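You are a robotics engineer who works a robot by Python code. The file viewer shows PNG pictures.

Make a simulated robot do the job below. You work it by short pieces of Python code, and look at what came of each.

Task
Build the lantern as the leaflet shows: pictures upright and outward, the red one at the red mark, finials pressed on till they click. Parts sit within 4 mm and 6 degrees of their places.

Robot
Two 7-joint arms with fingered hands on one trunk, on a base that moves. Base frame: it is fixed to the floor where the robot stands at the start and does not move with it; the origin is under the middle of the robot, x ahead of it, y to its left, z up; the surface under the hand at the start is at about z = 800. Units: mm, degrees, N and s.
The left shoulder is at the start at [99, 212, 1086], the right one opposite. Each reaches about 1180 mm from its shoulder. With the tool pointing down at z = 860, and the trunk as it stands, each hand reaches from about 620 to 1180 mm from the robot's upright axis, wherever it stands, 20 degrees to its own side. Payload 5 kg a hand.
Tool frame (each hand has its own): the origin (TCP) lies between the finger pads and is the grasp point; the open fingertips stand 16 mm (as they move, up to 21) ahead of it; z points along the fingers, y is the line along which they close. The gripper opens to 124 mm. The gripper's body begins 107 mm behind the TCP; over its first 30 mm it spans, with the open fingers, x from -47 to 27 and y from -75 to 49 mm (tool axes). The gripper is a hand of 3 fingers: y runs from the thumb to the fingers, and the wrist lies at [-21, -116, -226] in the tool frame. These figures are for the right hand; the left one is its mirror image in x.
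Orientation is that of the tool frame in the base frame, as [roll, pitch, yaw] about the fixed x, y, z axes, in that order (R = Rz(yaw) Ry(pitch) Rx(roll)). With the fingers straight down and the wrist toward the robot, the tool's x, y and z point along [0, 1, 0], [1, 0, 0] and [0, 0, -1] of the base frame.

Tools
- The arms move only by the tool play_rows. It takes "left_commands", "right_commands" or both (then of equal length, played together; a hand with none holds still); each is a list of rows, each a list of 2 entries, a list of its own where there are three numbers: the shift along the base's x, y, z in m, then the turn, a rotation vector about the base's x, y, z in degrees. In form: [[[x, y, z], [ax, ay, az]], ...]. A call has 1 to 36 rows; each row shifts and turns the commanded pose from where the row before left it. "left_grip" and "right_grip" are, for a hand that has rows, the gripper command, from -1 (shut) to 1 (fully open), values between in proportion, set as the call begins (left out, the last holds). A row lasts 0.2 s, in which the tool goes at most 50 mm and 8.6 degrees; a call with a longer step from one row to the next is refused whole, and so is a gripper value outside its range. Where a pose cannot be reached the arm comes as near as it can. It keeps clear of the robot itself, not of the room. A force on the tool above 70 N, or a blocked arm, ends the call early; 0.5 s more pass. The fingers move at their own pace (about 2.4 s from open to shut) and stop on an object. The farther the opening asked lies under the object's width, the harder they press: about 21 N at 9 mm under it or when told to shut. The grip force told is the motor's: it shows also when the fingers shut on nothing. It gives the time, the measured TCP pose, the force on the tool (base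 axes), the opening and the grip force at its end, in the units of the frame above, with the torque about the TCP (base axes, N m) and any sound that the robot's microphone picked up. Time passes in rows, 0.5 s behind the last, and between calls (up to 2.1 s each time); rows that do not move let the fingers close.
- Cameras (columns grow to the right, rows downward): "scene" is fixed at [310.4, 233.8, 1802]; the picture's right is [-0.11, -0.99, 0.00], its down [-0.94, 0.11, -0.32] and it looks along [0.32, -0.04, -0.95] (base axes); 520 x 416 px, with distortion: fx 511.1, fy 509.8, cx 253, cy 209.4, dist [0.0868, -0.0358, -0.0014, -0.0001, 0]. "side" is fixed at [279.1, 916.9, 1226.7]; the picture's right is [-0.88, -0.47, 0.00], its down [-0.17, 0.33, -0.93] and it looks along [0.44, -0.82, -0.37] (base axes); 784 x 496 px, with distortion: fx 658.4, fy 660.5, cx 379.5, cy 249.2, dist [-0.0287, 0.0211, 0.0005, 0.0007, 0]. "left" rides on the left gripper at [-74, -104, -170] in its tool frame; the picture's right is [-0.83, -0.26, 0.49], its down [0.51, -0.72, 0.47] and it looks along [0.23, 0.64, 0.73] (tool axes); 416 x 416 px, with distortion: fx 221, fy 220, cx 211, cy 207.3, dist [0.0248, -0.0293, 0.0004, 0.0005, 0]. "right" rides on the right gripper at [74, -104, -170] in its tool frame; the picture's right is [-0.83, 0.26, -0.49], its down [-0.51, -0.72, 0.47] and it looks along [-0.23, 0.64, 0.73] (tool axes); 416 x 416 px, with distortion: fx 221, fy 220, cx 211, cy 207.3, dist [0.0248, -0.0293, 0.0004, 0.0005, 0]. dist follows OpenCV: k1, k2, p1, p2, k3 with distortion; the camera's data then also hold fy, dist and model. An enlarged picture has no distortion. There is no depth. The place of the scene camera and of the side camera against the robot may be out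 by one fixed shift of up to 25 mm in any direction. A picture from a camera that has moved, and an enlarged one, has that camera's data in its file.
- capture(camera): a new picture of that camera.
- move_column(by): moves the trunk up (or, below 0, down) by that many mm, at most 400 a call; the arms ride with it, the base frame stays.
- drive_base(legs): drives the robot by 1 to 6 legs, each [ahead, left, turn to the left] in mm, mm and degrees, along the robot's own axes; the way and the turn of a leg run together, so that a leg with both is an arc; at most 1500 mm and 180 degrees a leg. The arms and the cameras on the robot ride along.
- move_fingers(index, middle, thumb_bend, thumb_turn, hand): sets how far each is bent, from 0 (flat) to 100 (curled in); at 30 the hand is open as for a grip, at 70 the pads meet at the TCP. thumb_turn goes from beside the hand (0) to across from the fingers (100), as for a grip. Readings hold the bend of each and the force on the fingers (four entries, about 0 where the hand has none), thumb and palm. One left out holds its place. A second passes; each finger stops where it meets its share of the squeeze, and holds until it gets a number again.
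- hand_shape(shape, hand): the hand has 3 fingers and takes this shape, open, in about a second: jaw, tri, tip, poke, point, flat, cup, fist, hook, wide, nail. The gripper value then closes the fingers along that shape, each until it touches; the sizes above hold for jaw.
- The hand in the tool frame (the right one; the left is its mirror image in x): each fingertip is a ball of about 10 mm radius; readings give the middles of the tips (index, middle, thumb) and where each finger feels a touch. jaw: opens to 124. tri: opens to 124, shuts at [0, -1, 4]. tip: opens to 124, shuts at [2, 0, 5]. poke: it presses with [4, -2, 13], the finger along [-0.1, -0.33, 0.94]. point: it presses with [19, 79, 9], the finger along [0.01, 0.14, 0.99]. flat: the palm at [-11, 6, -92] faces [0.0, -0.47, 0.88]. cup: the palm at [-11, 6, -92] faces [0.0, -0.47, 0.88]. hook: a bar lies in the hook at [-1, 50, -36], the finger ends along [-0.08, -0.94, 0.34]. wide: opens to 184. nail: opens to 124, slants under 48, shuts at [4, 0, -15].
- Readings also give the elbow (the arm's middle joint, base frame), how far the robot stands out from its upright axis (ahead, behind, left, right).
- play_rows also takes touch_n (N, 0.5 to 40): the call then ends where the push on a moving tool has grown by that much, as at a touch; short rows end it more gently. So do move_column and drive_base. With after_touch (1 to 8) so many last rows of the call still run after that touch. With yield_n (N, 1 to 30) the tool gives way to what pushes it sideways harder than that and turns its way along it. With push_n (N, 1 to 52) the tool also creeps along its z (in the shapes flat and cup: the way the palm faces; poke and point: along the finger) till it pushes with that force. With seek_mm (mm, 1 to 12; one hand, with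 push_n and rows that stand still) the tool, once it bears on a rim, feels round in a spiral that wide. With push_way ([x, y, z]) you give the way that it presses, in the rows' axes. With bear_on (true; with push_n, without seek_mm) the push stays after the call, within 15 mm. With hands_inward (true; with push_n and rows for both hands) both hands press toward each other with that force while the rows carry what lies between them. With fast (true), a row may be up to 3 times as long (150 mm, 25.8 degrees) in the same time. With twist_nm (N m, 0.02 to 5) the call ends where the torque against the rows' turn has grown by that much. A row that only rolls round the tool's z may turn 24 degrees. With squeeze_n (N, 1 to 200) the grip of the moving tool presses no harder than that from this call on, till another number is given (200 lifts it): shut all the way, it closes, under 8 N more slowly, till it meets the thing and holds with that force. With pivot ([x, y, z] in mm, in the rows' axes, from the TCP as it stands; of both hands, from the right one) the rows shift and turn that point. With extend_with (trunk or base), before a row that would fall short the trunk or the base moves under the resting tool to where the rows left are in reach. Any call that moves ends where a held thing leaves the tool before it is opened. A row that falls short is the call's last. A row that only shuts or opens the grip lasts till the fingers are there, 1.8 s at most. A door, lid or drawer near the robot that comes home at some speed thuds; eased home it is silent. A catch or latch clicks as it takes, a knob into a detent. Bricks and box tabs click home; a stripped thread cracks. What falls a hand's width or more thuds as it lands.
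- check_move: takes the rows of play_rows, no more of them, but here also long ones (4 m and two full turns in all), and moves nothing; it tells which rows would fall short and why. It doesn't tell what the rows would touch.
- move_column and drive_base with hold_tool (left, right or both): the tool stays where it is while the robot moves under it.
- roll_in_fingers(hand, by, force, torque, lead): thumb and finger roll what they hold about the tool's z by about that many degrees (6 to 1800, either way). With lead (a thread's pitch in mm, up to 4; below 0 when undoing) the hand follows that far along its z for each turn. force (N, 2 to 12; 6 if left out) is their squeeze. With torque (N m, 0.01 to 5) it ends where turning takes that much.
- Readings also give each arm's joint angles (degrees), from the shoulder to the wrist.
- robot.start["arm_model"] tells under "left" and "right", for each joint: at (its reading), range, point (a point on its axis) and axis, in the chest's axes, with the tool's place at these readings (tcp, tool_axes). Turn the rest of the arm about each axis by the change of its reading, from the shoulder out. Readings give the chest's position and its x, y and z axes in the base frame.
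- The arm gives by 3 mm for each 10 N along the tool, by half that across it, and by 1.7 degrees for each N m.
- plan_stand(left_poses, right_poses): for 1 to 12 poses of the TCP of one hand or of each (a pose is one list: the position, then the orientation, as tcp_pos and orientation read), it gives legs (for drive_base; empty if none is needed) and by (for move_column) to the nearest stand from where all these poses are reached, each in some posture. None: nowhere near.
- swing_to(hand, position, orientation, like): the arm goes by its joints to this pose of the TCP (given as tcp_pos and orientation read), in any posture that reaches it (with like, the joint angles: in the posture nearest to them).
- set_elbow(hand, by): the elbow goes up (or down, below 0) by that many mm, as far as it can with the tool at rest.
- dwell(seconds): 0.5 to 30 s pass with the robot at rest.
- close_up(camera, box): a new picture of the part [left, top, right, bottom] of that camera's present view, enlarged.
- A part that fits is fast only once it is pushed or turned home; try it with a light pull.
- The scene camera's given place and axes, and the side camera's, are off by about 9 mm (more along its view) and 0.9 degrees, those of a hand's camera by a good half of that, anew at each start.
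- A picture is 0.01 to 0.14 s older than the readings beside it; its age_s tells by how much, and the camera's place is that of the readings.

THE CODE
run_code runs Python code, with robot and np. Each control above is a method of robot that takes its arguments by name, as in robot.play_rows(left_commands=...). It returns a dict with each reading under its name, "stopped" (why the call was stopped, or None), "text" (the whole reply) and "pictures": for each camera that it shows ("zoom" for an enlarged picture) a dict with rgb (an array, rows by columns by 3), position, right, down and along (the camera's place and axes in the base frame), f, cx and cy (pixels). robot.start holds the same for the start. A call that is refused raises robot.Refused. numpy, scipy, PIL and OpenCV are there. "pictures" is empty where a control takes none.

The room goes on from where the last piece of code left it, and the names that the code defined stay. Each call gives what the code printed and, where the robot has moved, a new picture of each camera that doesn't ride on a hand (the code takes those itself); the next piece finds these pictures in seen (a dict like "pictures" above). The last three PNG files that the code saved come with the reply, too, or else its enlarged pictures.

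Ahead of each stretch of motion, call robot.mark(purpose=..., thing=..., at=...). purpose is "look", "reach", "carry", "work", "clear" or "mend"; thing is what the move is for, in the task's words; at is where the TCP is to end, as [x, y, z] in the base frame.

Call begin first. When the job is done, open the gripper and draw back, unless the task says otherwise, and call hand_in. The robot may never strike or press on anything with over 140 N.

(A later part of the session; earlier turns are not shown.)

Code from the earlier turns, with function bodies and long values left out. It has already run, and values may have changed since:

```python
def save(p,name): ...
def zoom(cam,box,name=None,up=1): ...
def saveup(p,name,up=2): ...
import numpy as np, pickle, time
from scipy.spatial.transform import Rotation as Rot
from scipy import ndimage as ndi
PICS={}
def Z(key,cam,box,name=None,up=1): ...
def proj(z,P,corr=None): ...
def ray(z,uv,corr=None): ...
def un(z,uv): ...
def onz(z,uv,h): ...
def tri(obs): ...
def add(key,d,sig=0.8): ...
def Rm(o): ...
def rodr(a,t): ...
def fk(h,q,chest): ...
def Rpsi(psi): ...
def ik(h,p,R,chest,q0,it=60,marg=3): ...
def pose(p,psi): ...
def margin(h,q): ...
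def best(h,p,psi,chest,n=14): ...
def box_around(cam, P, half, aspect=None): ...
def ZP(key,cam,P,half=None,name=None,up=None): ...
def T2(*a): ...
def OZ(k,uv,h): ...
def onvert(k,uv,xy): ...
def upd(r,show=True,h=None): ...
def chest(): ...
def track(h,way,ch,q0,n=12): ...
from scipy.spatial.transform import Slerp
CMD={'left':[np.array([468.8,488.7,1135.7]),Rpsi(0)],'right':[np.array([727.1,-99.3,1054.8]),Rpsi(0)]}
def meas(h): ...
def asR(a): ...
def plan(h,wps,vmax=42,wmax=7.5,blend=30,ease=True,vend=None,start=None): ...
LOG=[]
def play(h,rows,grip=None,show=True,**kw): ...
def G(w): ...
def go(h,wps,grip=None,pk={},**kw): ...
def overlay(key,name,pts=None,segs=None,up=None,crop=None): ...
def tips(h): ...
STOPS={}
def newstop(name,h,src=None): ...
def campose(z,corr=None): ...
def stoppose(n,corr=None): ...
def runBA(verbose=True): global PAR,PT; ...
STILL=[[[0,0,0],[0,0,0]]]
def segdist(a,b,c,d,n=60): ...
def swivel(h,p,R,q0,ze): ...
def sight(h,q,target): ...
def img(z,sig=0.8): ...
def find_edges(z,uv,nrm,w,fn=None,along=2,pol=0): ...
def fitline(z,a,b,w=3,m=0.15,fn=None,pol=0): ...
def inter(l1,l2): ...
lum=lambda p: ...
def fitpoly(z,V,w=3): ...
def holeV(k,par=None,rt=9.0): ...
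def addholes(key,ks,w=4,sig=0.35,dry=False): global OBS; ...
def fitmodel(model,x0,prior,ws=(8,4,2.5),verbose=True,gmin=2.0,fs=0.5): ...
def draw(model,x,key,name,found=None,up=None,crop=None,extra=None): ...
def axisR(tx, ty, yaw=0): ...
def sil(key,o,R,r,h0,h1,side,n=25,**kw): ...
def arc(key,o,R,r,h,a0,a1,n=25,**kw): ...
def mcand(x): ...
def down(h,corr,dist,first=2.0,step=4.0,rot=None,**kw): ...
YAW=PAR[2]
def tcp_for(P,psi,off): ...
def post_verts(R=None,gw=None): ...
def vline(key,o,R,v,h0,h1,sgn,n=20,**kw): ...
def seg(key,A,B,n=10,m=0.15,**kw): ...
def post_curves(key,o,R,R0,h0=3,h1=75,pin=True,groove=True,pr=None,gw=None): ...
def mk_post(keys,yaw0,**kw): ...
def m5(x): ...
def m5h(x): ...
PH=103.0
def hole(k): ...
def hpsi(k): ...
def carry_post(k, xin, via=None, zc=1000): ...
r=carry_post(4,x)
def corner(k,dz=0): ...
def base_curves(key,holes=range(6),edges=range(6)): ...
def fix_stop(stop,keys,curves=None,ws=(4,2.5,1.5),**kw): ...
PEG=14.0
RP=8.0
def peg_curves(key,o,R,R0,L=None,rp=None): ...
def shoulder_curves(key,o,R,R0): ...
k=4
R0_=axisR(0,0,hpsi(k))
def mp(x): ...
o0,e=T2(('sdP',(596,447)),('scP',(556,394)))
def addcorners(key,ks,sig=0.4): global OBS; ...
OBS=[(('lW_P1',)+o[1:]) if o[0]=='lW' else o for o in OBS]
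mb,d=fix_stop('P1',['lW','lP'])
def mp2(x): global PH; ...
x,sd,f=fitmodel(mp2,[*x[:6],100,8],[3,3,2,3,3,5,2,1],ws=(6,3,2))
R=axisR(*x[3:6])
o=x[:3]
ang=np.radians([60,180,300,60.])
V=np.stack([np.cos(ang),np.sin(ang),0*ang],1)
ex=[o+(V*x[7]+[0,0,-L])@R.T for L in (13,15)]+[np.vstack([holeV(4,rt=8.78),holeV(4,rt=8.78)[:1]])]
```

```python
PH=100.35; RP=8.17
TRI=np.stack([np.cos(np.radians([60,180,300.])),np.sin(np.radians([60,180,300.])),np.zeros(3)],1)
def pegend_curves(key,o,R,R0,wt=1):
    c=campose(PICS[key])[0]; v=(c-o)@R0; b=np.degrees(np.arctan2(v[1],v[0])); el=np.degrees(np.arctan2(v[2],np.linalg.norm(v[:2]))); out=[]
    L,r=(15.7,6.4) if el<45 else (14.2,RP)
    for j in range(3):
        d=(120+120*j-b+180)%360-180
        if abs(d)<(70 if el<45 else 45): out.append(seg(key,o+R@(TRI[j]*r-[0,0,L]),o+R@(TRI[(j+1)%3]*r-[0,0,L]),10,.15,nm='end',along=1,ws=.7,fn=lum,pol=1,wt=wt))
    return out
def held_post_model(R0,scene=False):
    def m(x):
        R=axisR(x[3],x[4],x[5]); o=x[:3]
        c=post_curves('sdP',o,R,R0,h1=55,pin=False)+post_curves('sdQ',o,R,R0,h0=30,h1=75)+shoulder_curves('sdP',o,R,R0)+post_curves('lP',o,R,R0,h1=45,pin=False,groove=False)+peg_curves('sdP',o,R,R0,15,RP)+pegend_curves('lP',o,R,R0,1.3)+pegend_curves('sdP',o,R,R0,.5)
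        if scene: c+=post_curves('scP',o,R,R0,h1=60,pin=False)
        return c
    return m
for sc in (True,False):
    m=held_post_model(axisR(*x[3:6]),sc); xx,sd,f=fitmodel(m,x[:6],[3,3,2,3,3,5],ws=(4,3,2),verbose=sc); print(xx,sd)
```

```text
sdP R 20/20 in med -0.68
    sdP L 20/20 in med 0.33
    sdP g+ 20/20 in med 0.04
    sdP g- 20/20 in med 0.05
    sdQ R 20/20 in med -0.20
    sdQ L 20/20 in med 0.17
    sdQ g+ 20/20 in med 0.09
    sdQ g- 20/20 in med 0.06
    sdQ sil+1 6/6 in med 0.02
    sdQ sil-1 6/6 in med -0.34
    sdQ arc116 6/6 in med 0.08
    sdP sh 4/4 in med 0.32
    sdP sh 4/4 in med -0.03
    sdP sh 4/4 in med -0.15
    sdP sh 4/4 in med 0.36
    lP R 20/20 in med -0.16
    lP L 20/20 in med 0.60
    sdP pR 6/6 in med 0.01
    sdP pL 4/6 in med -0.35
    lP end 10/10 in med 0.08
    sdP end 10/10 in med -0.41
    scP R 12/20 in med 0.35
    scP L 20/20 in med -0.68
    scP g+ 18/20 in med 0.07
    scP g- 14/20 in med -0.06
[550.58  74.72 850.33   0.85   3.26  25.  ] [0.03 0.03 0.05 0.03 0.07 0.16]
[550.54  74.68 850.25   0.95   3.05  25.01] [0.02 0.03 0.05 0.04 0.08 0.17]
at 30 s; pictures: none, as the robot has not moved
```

```python
def retarget(h,o,Rp,ot,Rt):
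    p,R=CMD[h]; dR=Rt@Rp.T; return np.array(ot)+dR@(p-np.array(o)),dR@R
def small(h,pt,Rt,n=2,**kw):
    p,R=CMD[h]; w=Rot.from_matrix(Rt@R.T).as_rotvec(degrees=True)
    rows=[[((pt-p)/n/1000).tolist(),(w/n).tolist()]]*n
    c=robot.check_move(**{h+'_commands':rows})
    if not c['text'].startswith('every row is in reach'): raise RuntimeError(c['text'])
    return play(h,rows,**kw)
NS=[0]
def look_post(k,x0,ws=(8,4,2.5,2),scene=False,pics=True):
    NS[0]+=1; s=newstop('P%d'%(NS[0]+1),'left')
    ZP('sdP','side',hole(k)+[0,0,35],half=65); ZP('sdQ','side',hole(k)+[0,0,72],half=80)
    ZP('lP','left',hole(k)+[0,0,15],half=45); ZP('lW','left',[*PAR[:2],PAR[3]],half=80); PICS['lP']['stop']=PICS['lW']['stop']=s
    if scene: ZP('scP','scene',hole(k))
    fix_stop(s,['lW','lP'])
    m=held_post_model(axisR(*x0[3:6]),scene); x,sd,f=fitmodel(m,x0,[3,3,2,3,3,5],ws=ws,verbose=False)
    print('  '+' '.join('%s:%s %d/%d'%(c['key'],c['nm'],(np.abs(((proj(PICS[c['key']],c['P'])-p)*n).sum(1))[kk]<1).sum(),len(kk)) for c,(p,n,kk) in zip(m(x),f)))
    tip=x[:3]+axisR(*x[3:6])@[0,0,-15.7]
    print('post',x,'sd',sd,'\n peg end - hole',tip-hole(k),'yaw err %.2f'%(x[5]-hpsi(k)))
    if pics:
        R=axisR(*x[3:6]); ex=[x[:3]+(np.vstack([TRI,TRI[:1]])*RP-[0,0,14.2])@R.T,np.vstack([holeV(k,rt=8.78),holeV(k,rt=8.78)[:1]])]
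        draw(m,x,'sdQ','a.png',extra=ex); draw(m,x,'lP','b.png',extra=ex)
    return x
x=np.array([550.56,74.70,850.3,0.9,3.15,25.0])
pt,Rt=retarget('left',x[:3],axisR(*x[3:6]),hole(4)+[0,0,18],axisR(0,0,hpsi(4)))
r=small('left',pt,Rt,2)
x=look_post(4,[*(hole(4)+[0,0,18]),0,0,hpsi(4)],scene=True)
```

```text
t=30.2 stopped=None
 left pos [551.7, 71.5, 940.7] ori [177.4, -2.4, 116.6] F [-0.8, 0.1, -0.5] T [-0.01, -0.01, -0.03] w 10.5 gf 11.1 q [70.1, 26.7, -55.2, 114.5, 14.5, -113.3, 76.5]
  meas-cmd [-0.49  0.02 -0.07] [-0.07  0.28 -0.14]
P2 corr [-0.31  0.91 -1.34 -0.4   0.    0.1 ] sd [0.14 0.13 0.19] inliers 170 true-cmd [-0.8   0.92 -1.41]
  sdP:R 20/20 sdP:L 20/20 sdP:g+ 20/20 sdP:g- 20/20 sdQ:R 20/20 sdQ:L 20/20 sdQ:g+ 20/20 sdQ:g- 20/20 sdQ:sil+1 6/6 sdQ:sil-1 6/6 sdQ:arc116 5/6 sdP:sh 4/4 sdP:sh 4/4 sdP:sh 4/4 sdP:sh 4/4 lP:R 20/20 lP:L 20/20 sdP:pR 6/6 sdP:pL 4/6 lP:end 7/10 sdP:end 10/10 scP:R 18/20 scP:L 20/20 scP:g+ 20/20 scP:g- 20/20
post [551.44  78.32 847.5    0.04   0.25  26.52] sd [0.03 0.04 0.05 0.04 0.08 0.17] 
 peg end - hole [-0.38 -0.3   2.93] yaw err -0.49
at 30 s; pictures: scene, side, a.png, b.png
```

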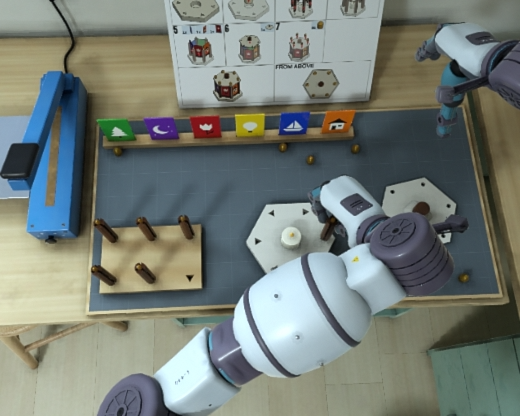

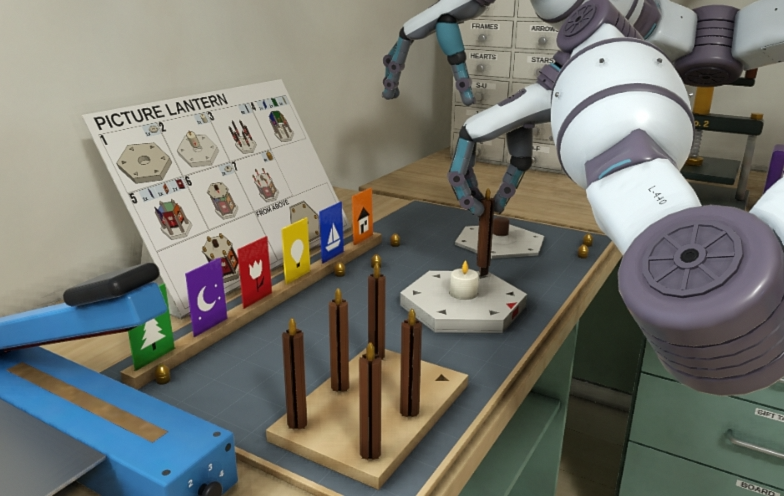

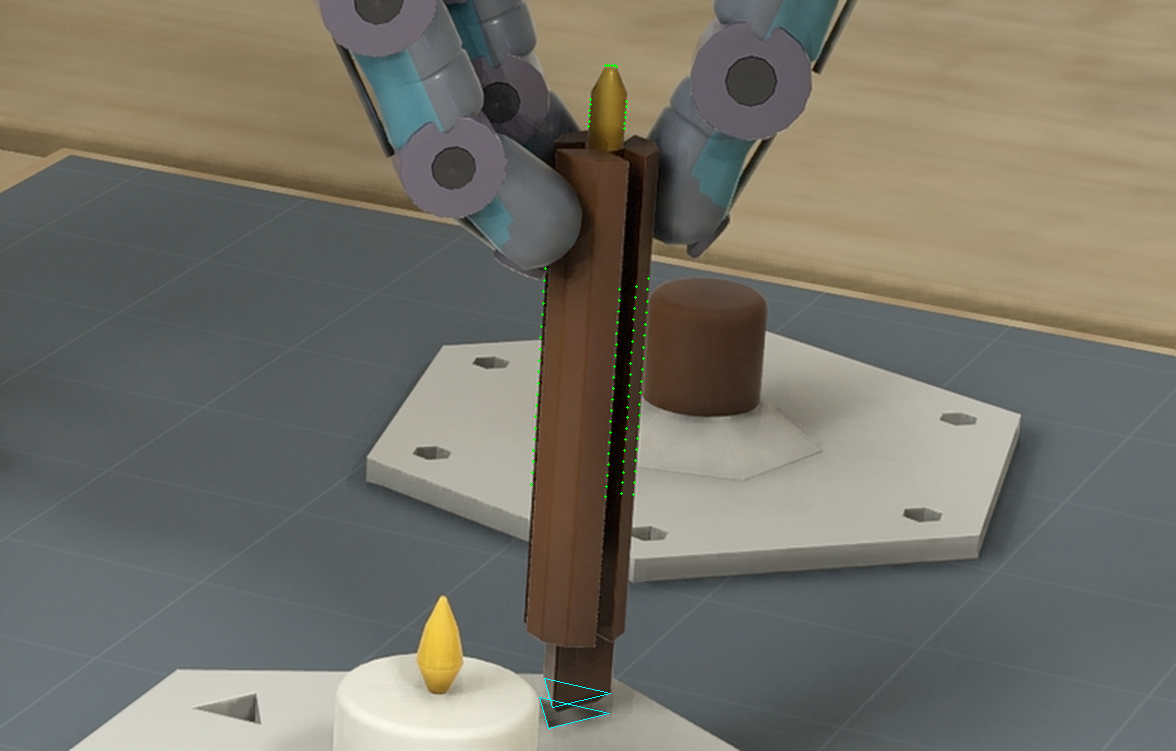

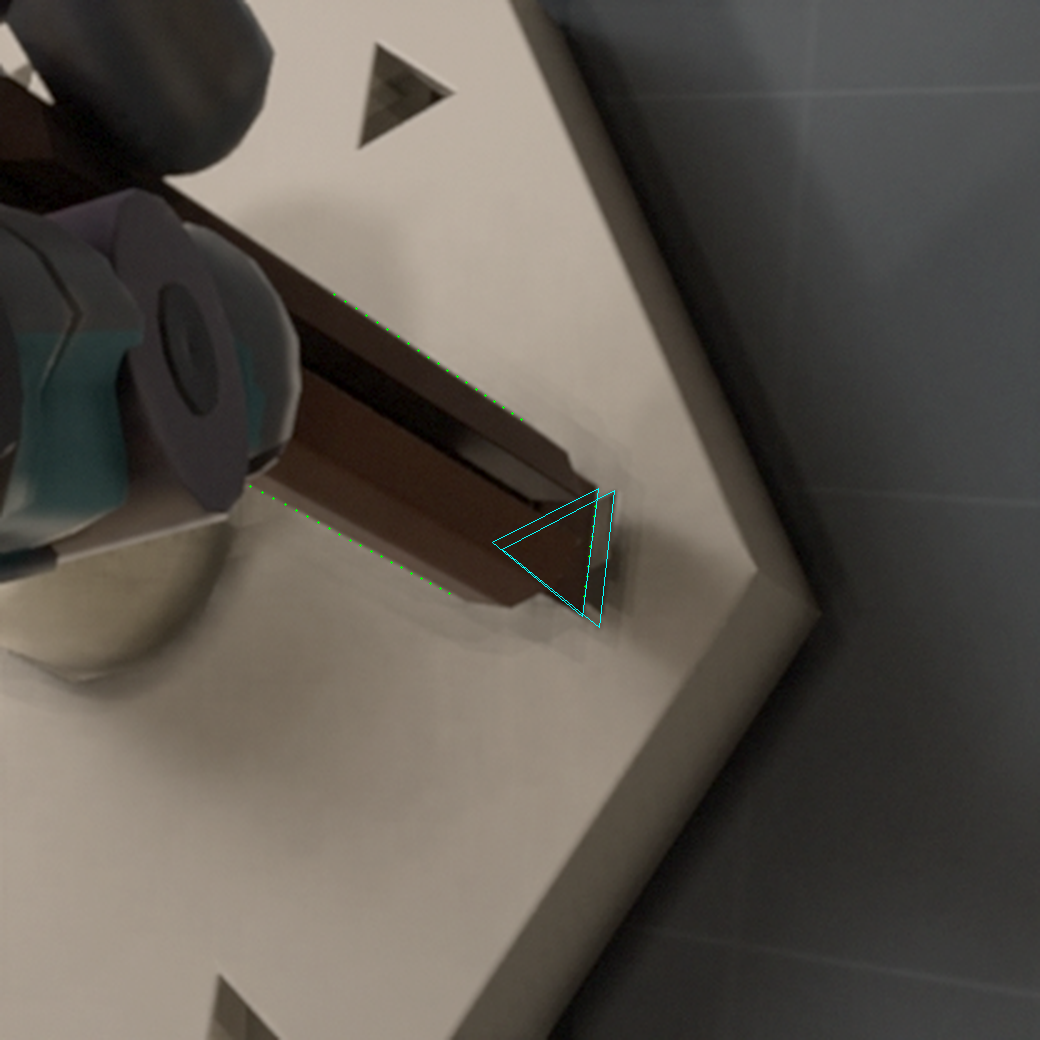

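```python
r=down('left',[0.35,0.25],19.6,first=1.0,step=3.0,rot=[0,0,0.4],touch_n=3.5)
print(r['left_finger forces'])
x=look_post(4,[*(hole(4)+[0,0,0.5]),0,0,hpsi(4)])
```

```text
t=32.6 stopped=stopped in row 8 (left hand): the force on the tool changed by as much as was asked; the commanded pose now lies on the row's line, as far along as the tool got
 left pos [553.4, 72.5, 922.6] ori [177.3, -2.3, 117.1] F [0.1, 1.0, 0.3] T [-0.03, 0.01, 0.01] w 11.3 gf 11.8 q [68.8, 26.6, -55.8, 113.6, 13.2, -112.0, 77.1]
  meas-cmd [0.86 0.77 1.43] [-0.11  0.15 -0.05]
[2.4, 10.8, 0.0, 0.0, 10.2, 0.0]
P3 corr [ 0.13  0.43  0.33 -0.04 -0.09  0.04] sd [0.17 0.1  0.15] inliers 145 true-cmd [0.13 0.43 0.33]
  sdP:R 20/20 sdP:L 18/20 sdP:g+ 20/20 sdP:g- 20/20 sdQ:R 20/20 sdQ:L 20/20 sdQ:g+ 20/20 sdQ:g- 20/20 sdQ:sil+1 6/6 sdQ:sil-1 6/6 sdQ:arc116 6/6 sdP:sh 0/4 sdP:sh 4/4 sdP:sh 4/4 sdP:sh 4/4 lP:R 20/20 lP:L 20/20 sdP:pR 2/6 sdP:pL 4/6 lP:end 4/10 sdP:end 0/10
post [551.81  78.04 829.14   0.22   0.41  24.93] sd [0.03 0.06 0.06 0.05 0.11 0.19] 
 peg end - hole [ -0.05  -0.62 -15.43] yaw err -2.08
at 33 s; pictures: scene, side, a.png, b.png
```

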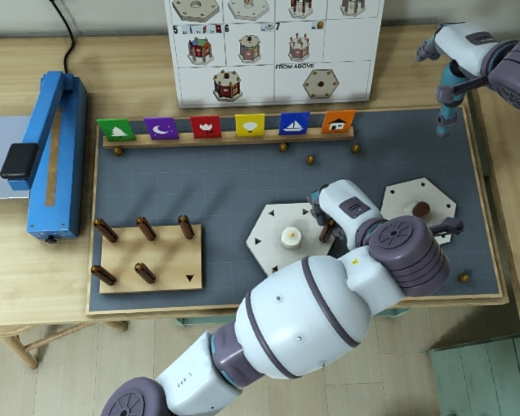

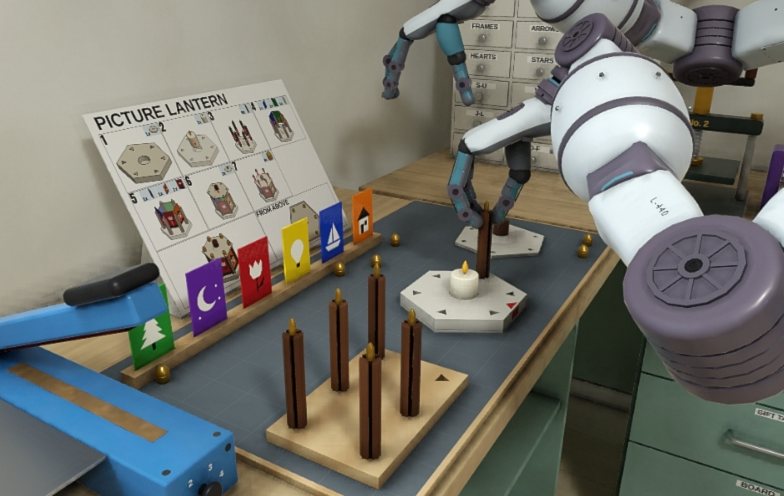

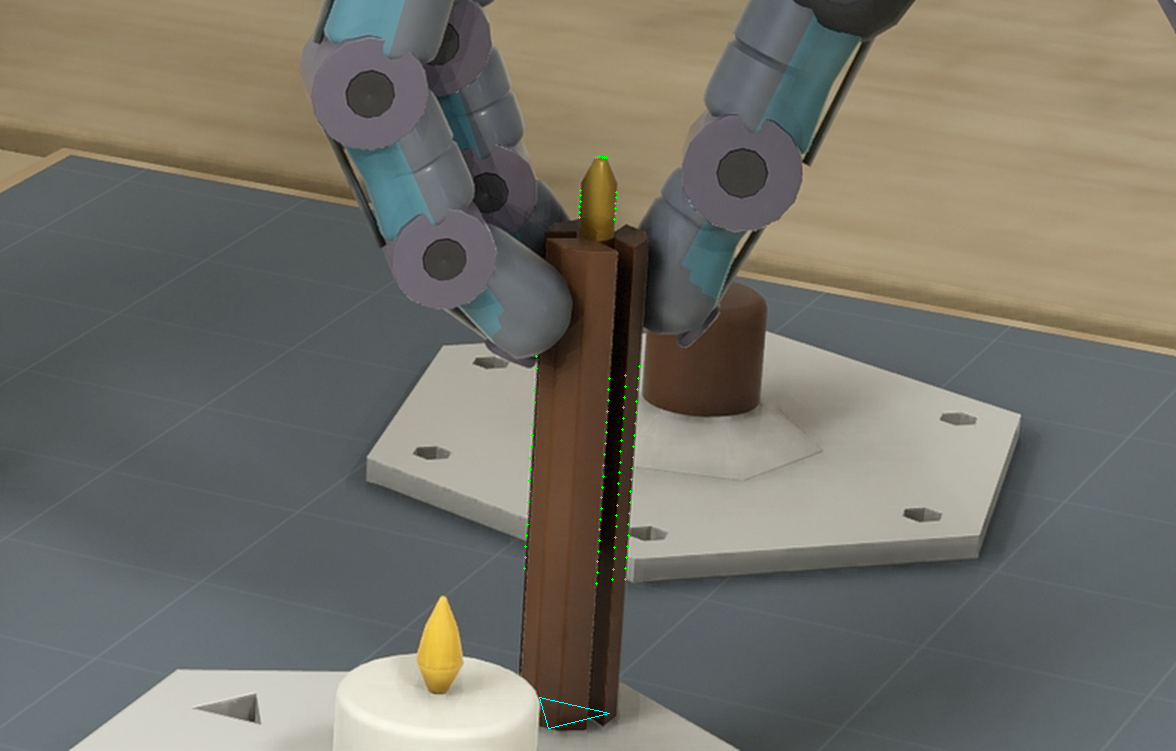

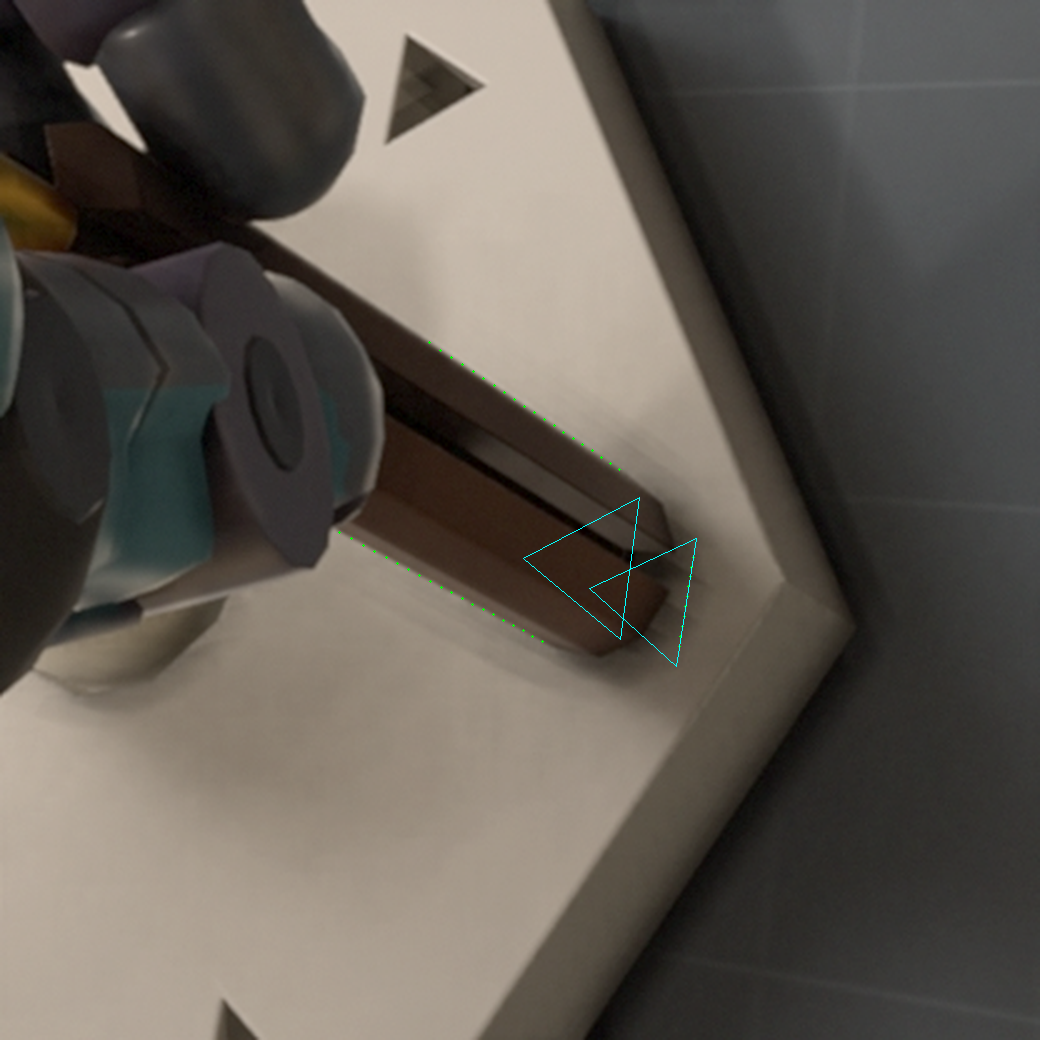

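```python
def rack_model(keys,h1=90,pin=True):
    R0=axisR(0,0,YAW)
    return lambda x: sum([post_curves(k,x[:3],axisR(*x[3:6]),R0,h1=h1,pin=pin) for k in keys],[])
def leave_and_reach(i,off=(5.2,2.5,4),zc=985,wopen=30):
    c,R=CMD['left']; robot.mark(purpose='clear',thing='post',at=[c[0],c[1],zc])
    play('left',STILL,grip=G(wopen),show=False)
    g=tcp_for([*PT['pt%d'%i][:2],914],YAW,off); robot.mark(purpose='reach',thing='post',at=g.tolist())
    r=go('left',[([c[0],c[1],zc+8],R),([g[0],g[1],zc+8],YAW),(g,YAW)],pk=dict(blend=28))
    print(r['left_fingertips']); return g
def look_rack(i,h1=50,pics=True):
    NS[0]+=1; s=newstop('P%d'%(NS[0]+1),'left'); P=PT['pt%d'%i]
    ZP('sdR','side',[P[0],P[1],885],half=105); ZP('lR','left',[P[0],P[1],880],half=60); PICS['lR']['stop']=s
    m=rack_model(['sdR','lR'],h1,False); x,sd,f=fitmodel(m,[P[0],P[1],825.2,0,0,YAW],[.3,.3,.1,1,1,5],ws=(8,4,2),verbose=False)
    p,R=stoppose(s); print('post',x,'grip point in tool',(x[:3]+axisR(*x[3:6])@[0,0,89]-p)@R)
    if pics: draw(m,x,'sdR','a.png'); draw(m,x,'lR','b.png')
    return x
def look_set(k,name='c.png'):
    ZP('sdS','side',hole(k)+[0,0,58],half=85); ZP('scS','scene',hole(k)+[0,0,58])
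    R0=axisR(0,0,hpsi(k)); m=lambda x: sum([post_curves(kk,x[:3],axisR(*x[3:6]),R0,h0=20,h1=92) for kk in('sdS','scS')],[])
    x,sd,f=fitmodel(m,[*hole(k),0,0,hpsi(k)],[.3,.3,1,1,1,4],ws=(5,3,2),verbose=False); print('set post',k,x[:3]-hole(k),x[3:5],'yaw err %.1f'%(x[5]-hpsi(k)))
    if name: draw(m,x,'sdS',name)
    return x
g=leave_and_reach(2)
xr=look_rack(2); look_set(4)
```

```text
t=37.3 stopped=None
 left pos [581.7, 336.7, 917.4] ori [179.8, 0.2, 86.9] F [-0.1, -0.2, 0.4] T [0.0, -0.02, 0.02] w 31.9 gf 0.1 q [61.4, 60.0, -42.6, 110.4, 46.1, -67.5, 38.5]
  meas-cmd [-1.13 -1.29 -0.6 ] [-0.21 -0.19 -0.09]
[[-8.2, 24.9, 4.8], [14.6, 24.7, 5.3], [0.2, -26.6, 2.5]]
post [586.16 342.57 825.2    0.06  -0.13  -3.35] grip point in tool [5.92 4.22 3.19]
set post 4 [-0.26  0.03 -0.61] [ 0.14 -0.05] yaw err -0.9
at 37 s; pictures: scene, side, a.png, b.png, c.png
```

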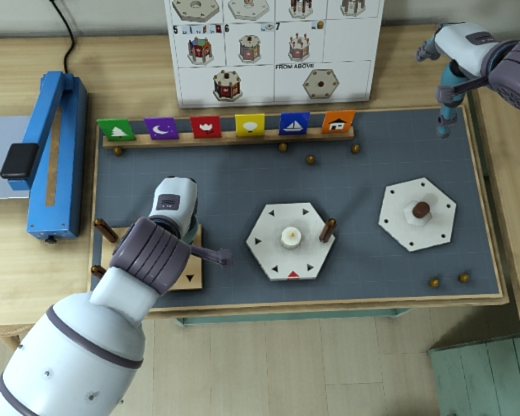

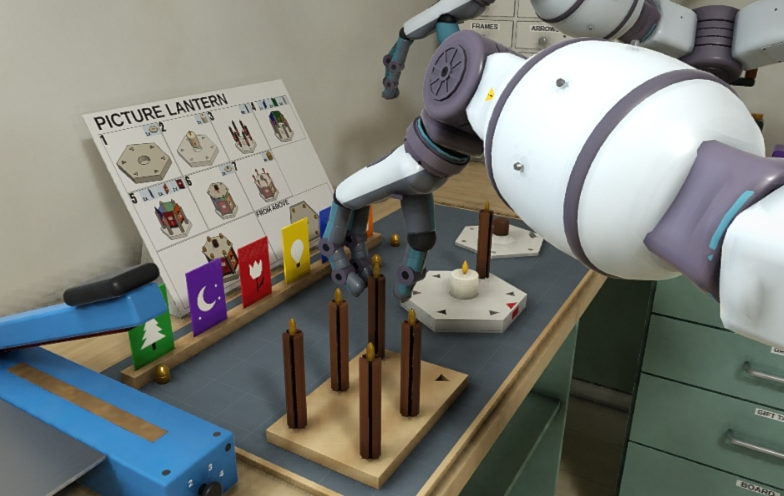

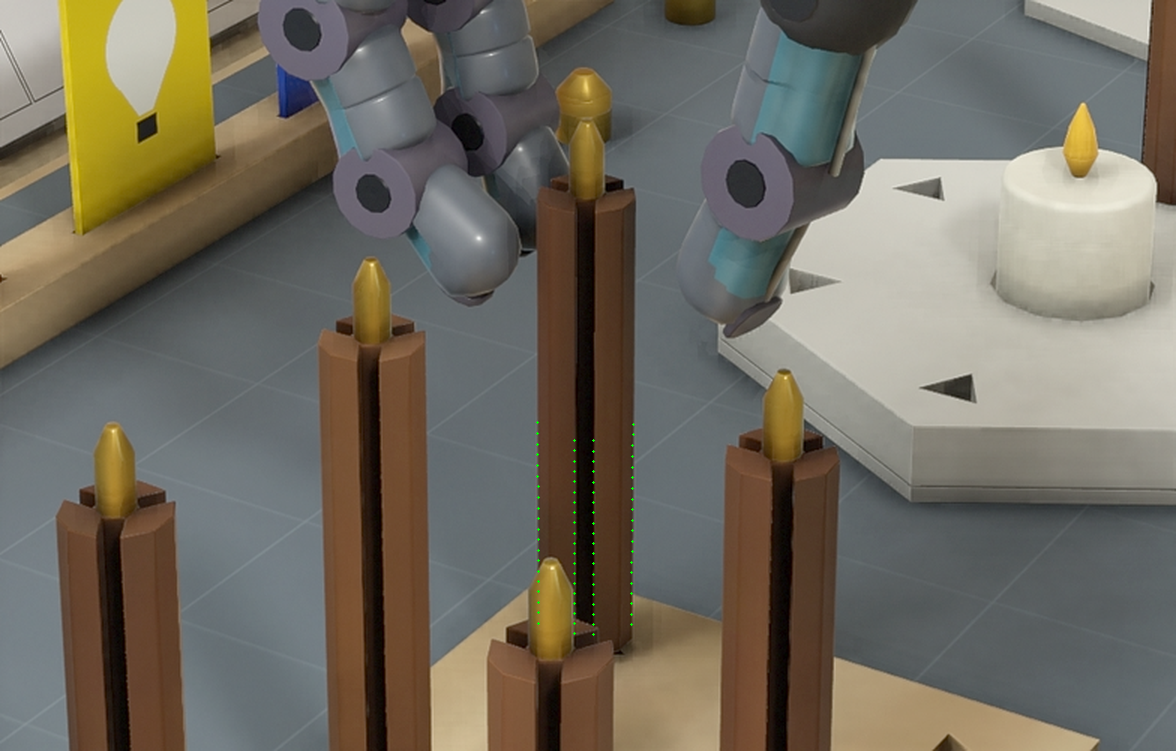

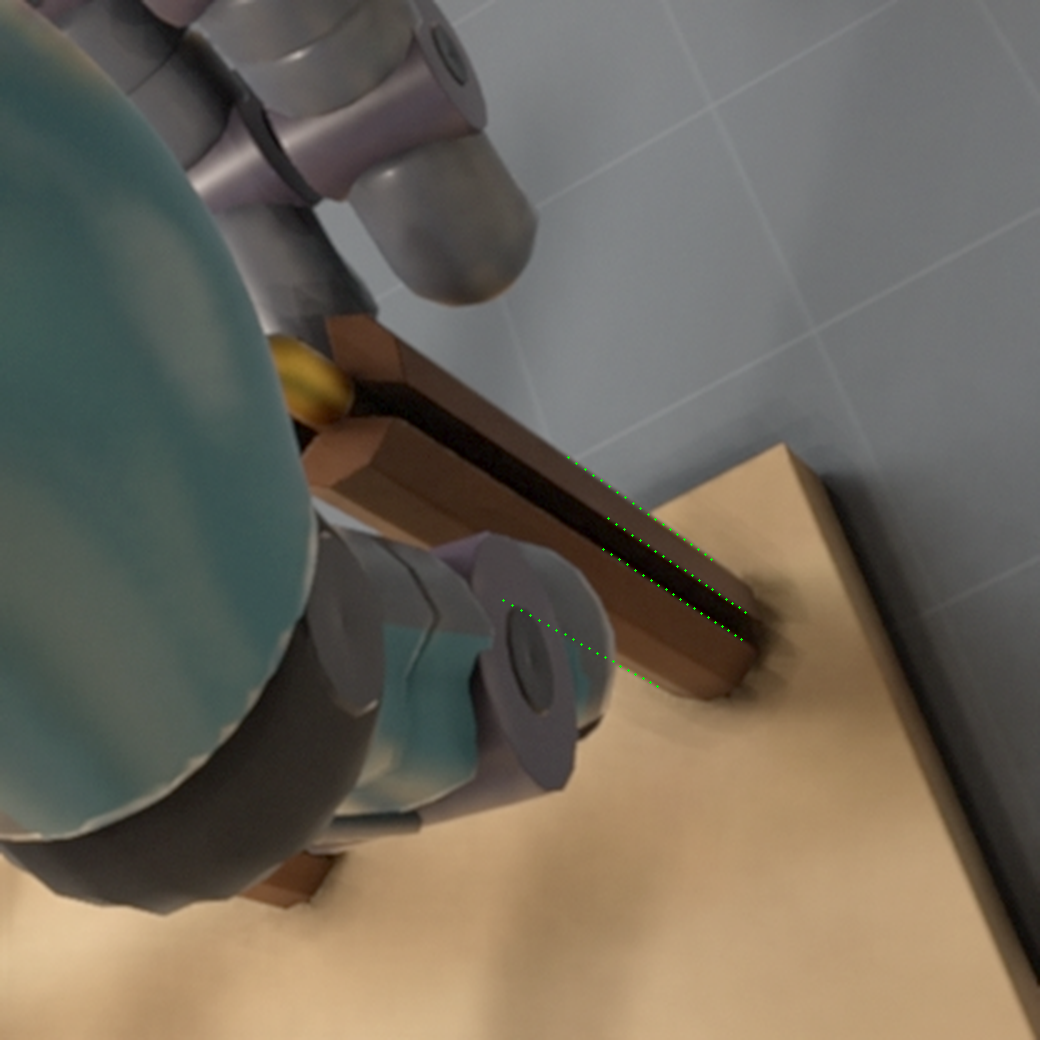

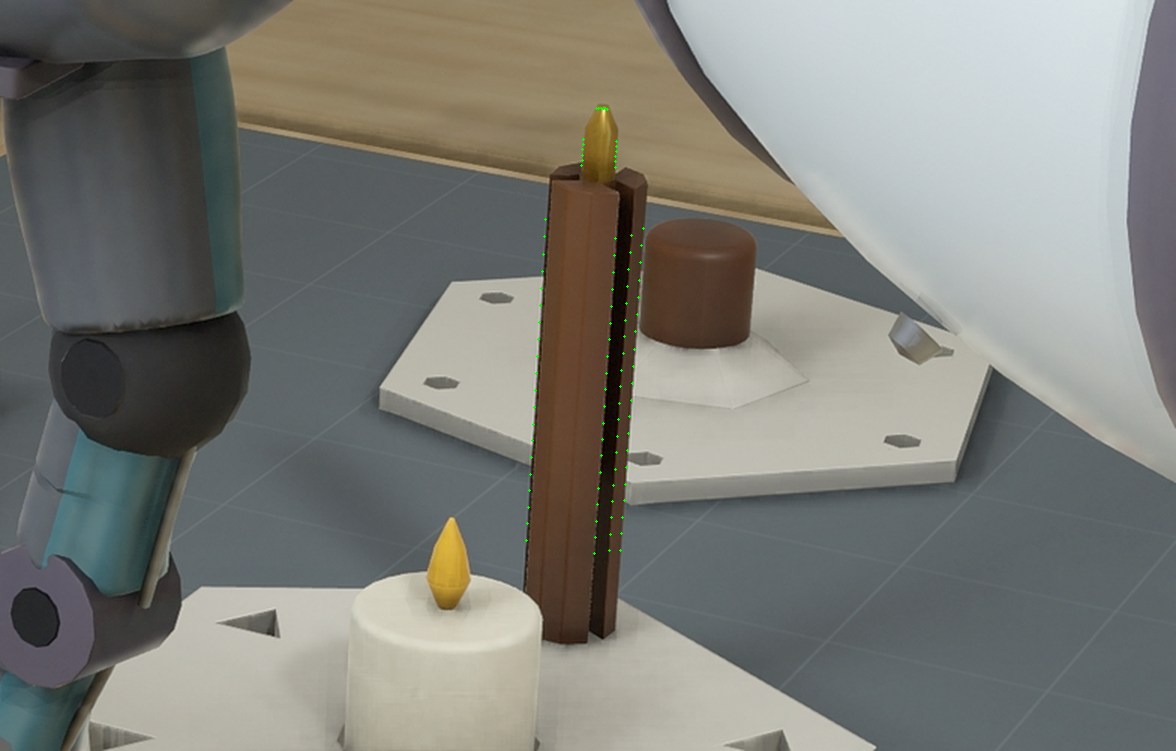

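```python
def play(h,rows,grip=None,show=True,adapt=0.0,**kw):
    a={h+'_commands':rows}
    if grip is not None: a[h+'_grip']=float(grip)
    r=robot.play_rows(**a,**kw); upd(r,show,h)
    p,R=CMD[h]; path=[(p,R)]
    for d,w in rows:
        for t in range(10):
            p=p+np.array(d)*100; R=Rot.from_rotvec(np.array(w)/10,degrees=True).as_matrix()@R; path.append((p,R))
    pm,Rme=meas(h)
    if r['stopped']:
        i=int(np.argmin([np.linalg.norm(a[0]-pm) for a in path])); p,R=path[i]
    if kw.get('push_n'): p=np.array([p[0],p[1],pm[2]])
    CMD[h]=[p+adapt*(pm-p),R]
    if show: print('  meas-cmd',pm-p,Rot.from_matrix(Rme@R.T).as_rotvec(degrees=True))
    first=r['text'].split('time:')[0].strip()
    if first and not r['stopped']: print('  TEXT:',first)
    for k in r:
        if 'sound' in k or 'heard' in k or 'microphone' in k: print('  ',k,r[k])
    LOG.append((h,r['time'],p,pm,r['text']))
    return r
def close_on(h,shift,w,n=4,**kw):
    r=play(h,[[(np.array(shift,float)/1000).tolist(),[0,0,0]]]+STILL*n,grip=G(w),**kw)
    print(r[h+'_fingertips'],r[h+'_finger forces'],r.get(h+'_touch')); return r
CMD['left'][0]=CMD['left'][0]+np.array([-0.9,-0.9,-0.4])
r=close_on('left',[2.1,1.0,0],4,n=5)
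xr=look_rack(2)
```

```text
t=39.0 stopped=None
 left pos [583.8, 337.3, 916.6] ori [179.7, 0.2, 86.8] F [0.1, 0.2, 0.4] T [-0.03, -0.01, 0.0] w 11.9 gf 14.1 q [61.5, 59.8, -42.6, 110.0, 46.1, -67.5, 38.2]
  meas-cmd [-0.23 -0.79 -1.  ] [-0.22 -0.29 -0.19]
[[-7.9, 8.4, 2.7], [15.1, 14.1, 4.4], [-0.3, -15.6, 3.5]] [7.8, 10.6, 0.0, 0.0, 11.6, 0.1] [[-3.1, 4.8, 2.4], [12.0, 7.9, 4.8], [2.0, -8.9, 2.5]]
post [585.93 342.9  825.2    0.    -0.08   0.14] grip point in tool [5.6  1.81 2.39]
at 39 s; pictures: scene, side, a.png, b.png
```

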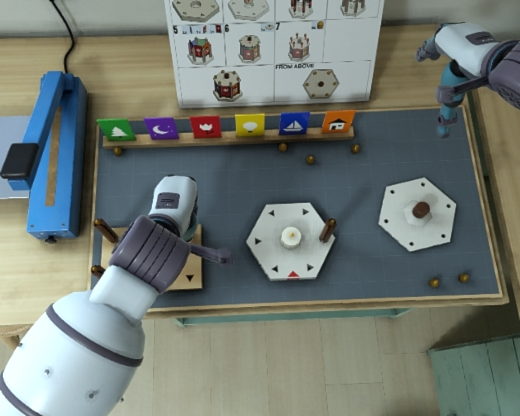

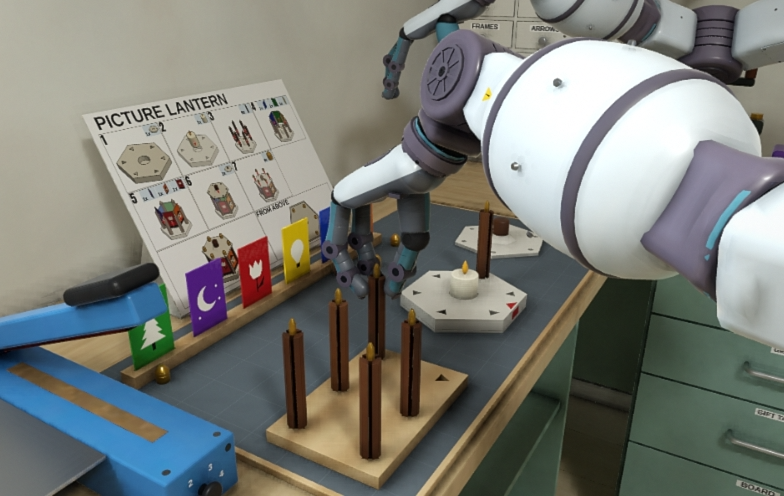

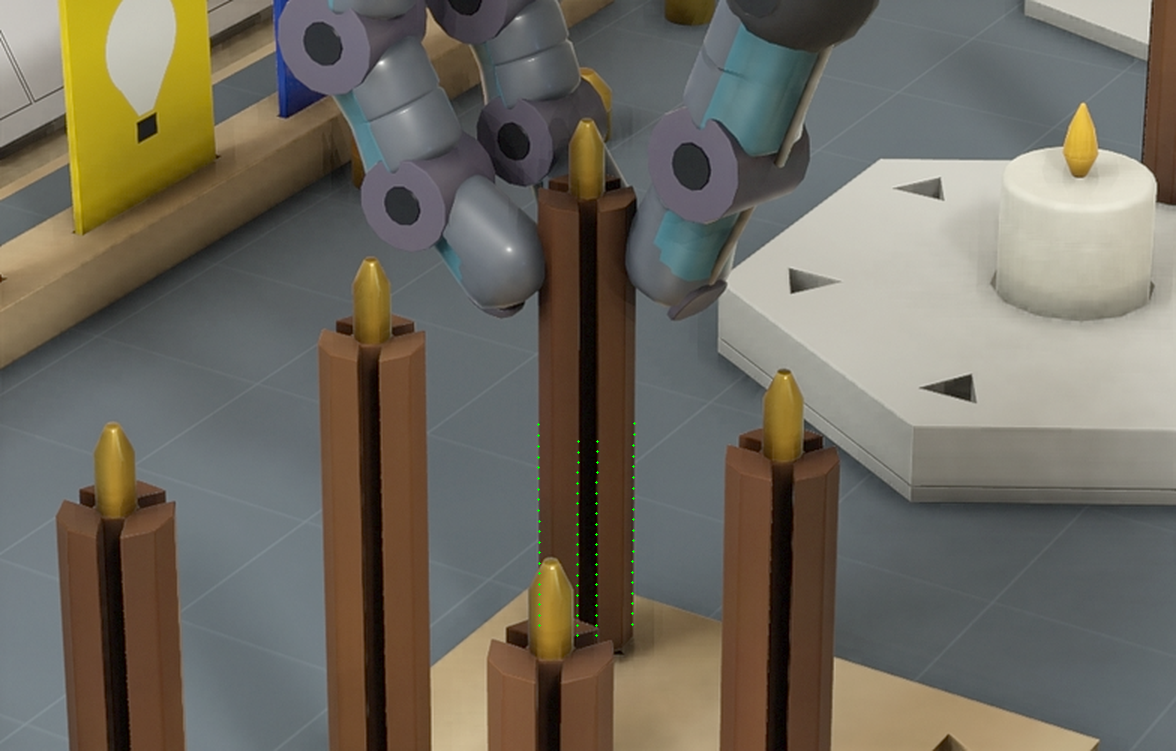

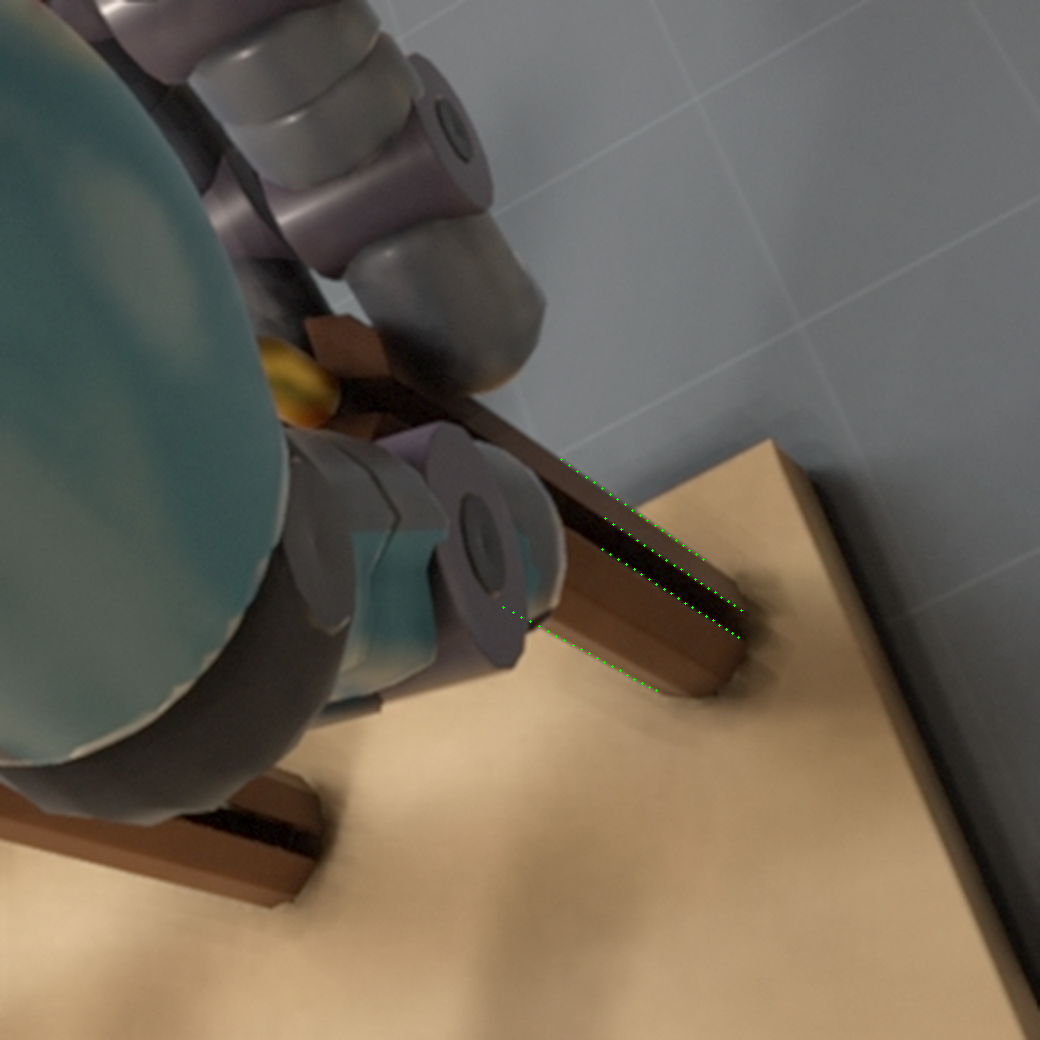

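```python
def gradmaps(z,sig=1.5):
    k='_g%.1f'%sig
    if k not in z:
        I=np.sqrt(np.asarray(z['rgb'],float)+4)
        z[k]=(np.stack([ndi.gaussian_filter(I[...,c],sig,order=(0,1)) for c in range(3)],-1),np.stack([ndi.gaussian_filter(I[...,c],sig,order=(1,0)) for c in range(3)],-1))
    return z[k]
def score(cs,sig=1.5,cap=1.0):
    s=0
    for c in cs:
        z=PICS[c['key']]; gx,gy=gradmaps(z,sig); uv=proj(z,c['P']); t=proj(z,c['P']+.1*c['T'])-uv; t/=np.linalg.norm(t,axis=1)[:,None]
        H,W=gx.shape[:2]; u=np.clip(np.round(uv[:,0]).astype(int),0,W-1); v=np.clip(np.round(uv[:,1]).astype(int),0,H-1)
        g=np.linalg.norm(-t[:,1:2]*gx[v,u]+t[:,0:1]*gy[v,u],axis=1); s+=np.minimum(g,cap).sum()
    return s
def coarse_post(m,x0,rng_=5,st=0.5):
    x0=np.array(x0,float); gp=x0[:3]+axisR(*x0[3:6])@[0,0,89]; best=(-1,None)
    for a in np.arange(-rng_,rng_+.01,st):
        for b in np.arange(-rng_,rng_+.01,st):
            x=x0.copy(); x[3]+=a; x[4]+=b; x[:3]=gp-axisR(*x[3:6])@[0,0,89]; s=score(m(x),2.0)
            if s>best[0]: best=(s,x)
    return best[1]
def look_post(k,x0,ws=(5,3,2),scene=False,pics=True,coarse=False,seated=False):
    NS[0]+=1; s=newstop('P%d'%(NS[0]+1),'left')
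    ZP('sdP','side',hole(k)+[0,0,35],half=65); ZP('sdQ','side',hole(k)+[0,0,72],half=80)
    ZP('lP','left',hole(k)+[0,0,15],half=45); ZP('lW','left',[*PAR[:2],PAR[3]],half=80); PICS['lP']['stop']=PICS['lW']['stop']=s
    if scene: ZP('scP','scene',hole(k))
    fix_stop(s,['lW','lP'],holes=[j for j in range(6) if j not in SET and j!=k])
    return fit_post(k,x0,ws,scene,pics,coarse,seated)
def fit_post(k,x0,ws=(5,3,2),scene=False,pics=True,coarse=False,seated=False,skip=()):
    m0=held_post_model(axisR(*x0[3:6]),scene)
    m=lambda x:[c for c in m0(x) if not(seated and c['nm'] in('pR','pL','end')) and (c['key']+':'+c['nm']) not in skip]
    if coarse: x0=coarse_post(m,x0); print('coarse',x0)
    x,sd,f=fitmodel(m,x0,[3,3,2,3,3,5],ws=ws,verbose=False)
    print('  '+' '.join('%s:%s %d/%d'%(c['key'],c['nm'],(np.abs(((proj(PICS[c['key']],c['P'])-p)*n).sum(1))[kk]<1).sum(),len(kk)) for c,(p,n,kk) in zip(m(x),f)))
    tip=x[:3]+axisR(*x[3:6])@[0,0,-15.7]
    print('post',x,'sd',sd,'\n peg end - hole',tip-hole(k),'yaw err %.2f'%(x[5]-hpsi(k)))
    if pics:
        R=axisR(*x[3:6]); ex=[x[:3]+(np.vstack([TRI,TRI[:1]])*RP-[0,0,14.2])@R.T,np.vstack([holeV(k,rt=8.78),holeV(k,rt=8.78)[:1]])]
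        draw(m,x,'sdQ','a.png',extra=ex); draw(m,x,'lP','b.png',extra=ex)
    return x
SET=[4]
k=5
r=carry_post(k,xr); print(r['left_finger forces'])
x=look_post(k,[*(hole(k)+[0,0,19]),0,0,hpsi(k)],coarse=True,ws=(8,5,3,2))
```

```text
t=41.7 stopped=None
 left pos [606.1, 105.2, 940.6] ori [179.9, 0.3, 54.1] F [-0.4, -0.2, -0.1] T [0.04, -0.02, 0.06] w 11.2 gf 12.8 q [73.2, 40.6, -51.2, 105.0, 54.5, -70.3, 14.9]
  meas-cmd [-0.43 -0.48  0.32] [-0.23  0.05  0.24]
[3.3, 8.3, 0.0, 0.0, 9.3, 0.0]
P6 corr [ 1.63 -0.48 -0.88 -0.11 -0.03 -0.01] sd [0.14 0.23 0.13] inliers 147 true-cmd [ 1.2  -0.96 -0.56]
coarse [609.13 109.34 847.89   1.    -0.5  -32.99]
  sdP:R 20/20 sdP:L 13/20 sdP:g+ 20/20 sdP:g- 17/20 sdQ:R 20/20 sdQ:L 3/20 sdQ:g+ 20/20 sdQ:g- 20/20 sdQ:sil+1 4/6 sdQ:sil-1 6/6 sdQ:arc116 6/6 sdP:sh 4/4 sdP:sh 4/4 sdP:sh 4/4 sdP:sh 4/4 lP:R 13/20 lP:L 11/20 sdP:pR 6/6 sdP:pL 6/6 lP:end 7/10 sdP:end 10/10
post [609.63 109.13 846.89   1.43  -0.61 -27.29] sd [0.05 0.09 0.05 0.07 0.13 0.17] 
 peg end - hole [-1.44  0.74  2.32] yaw err 5.70
at 42 s; pictures: scene, side, a.png, b.png
```

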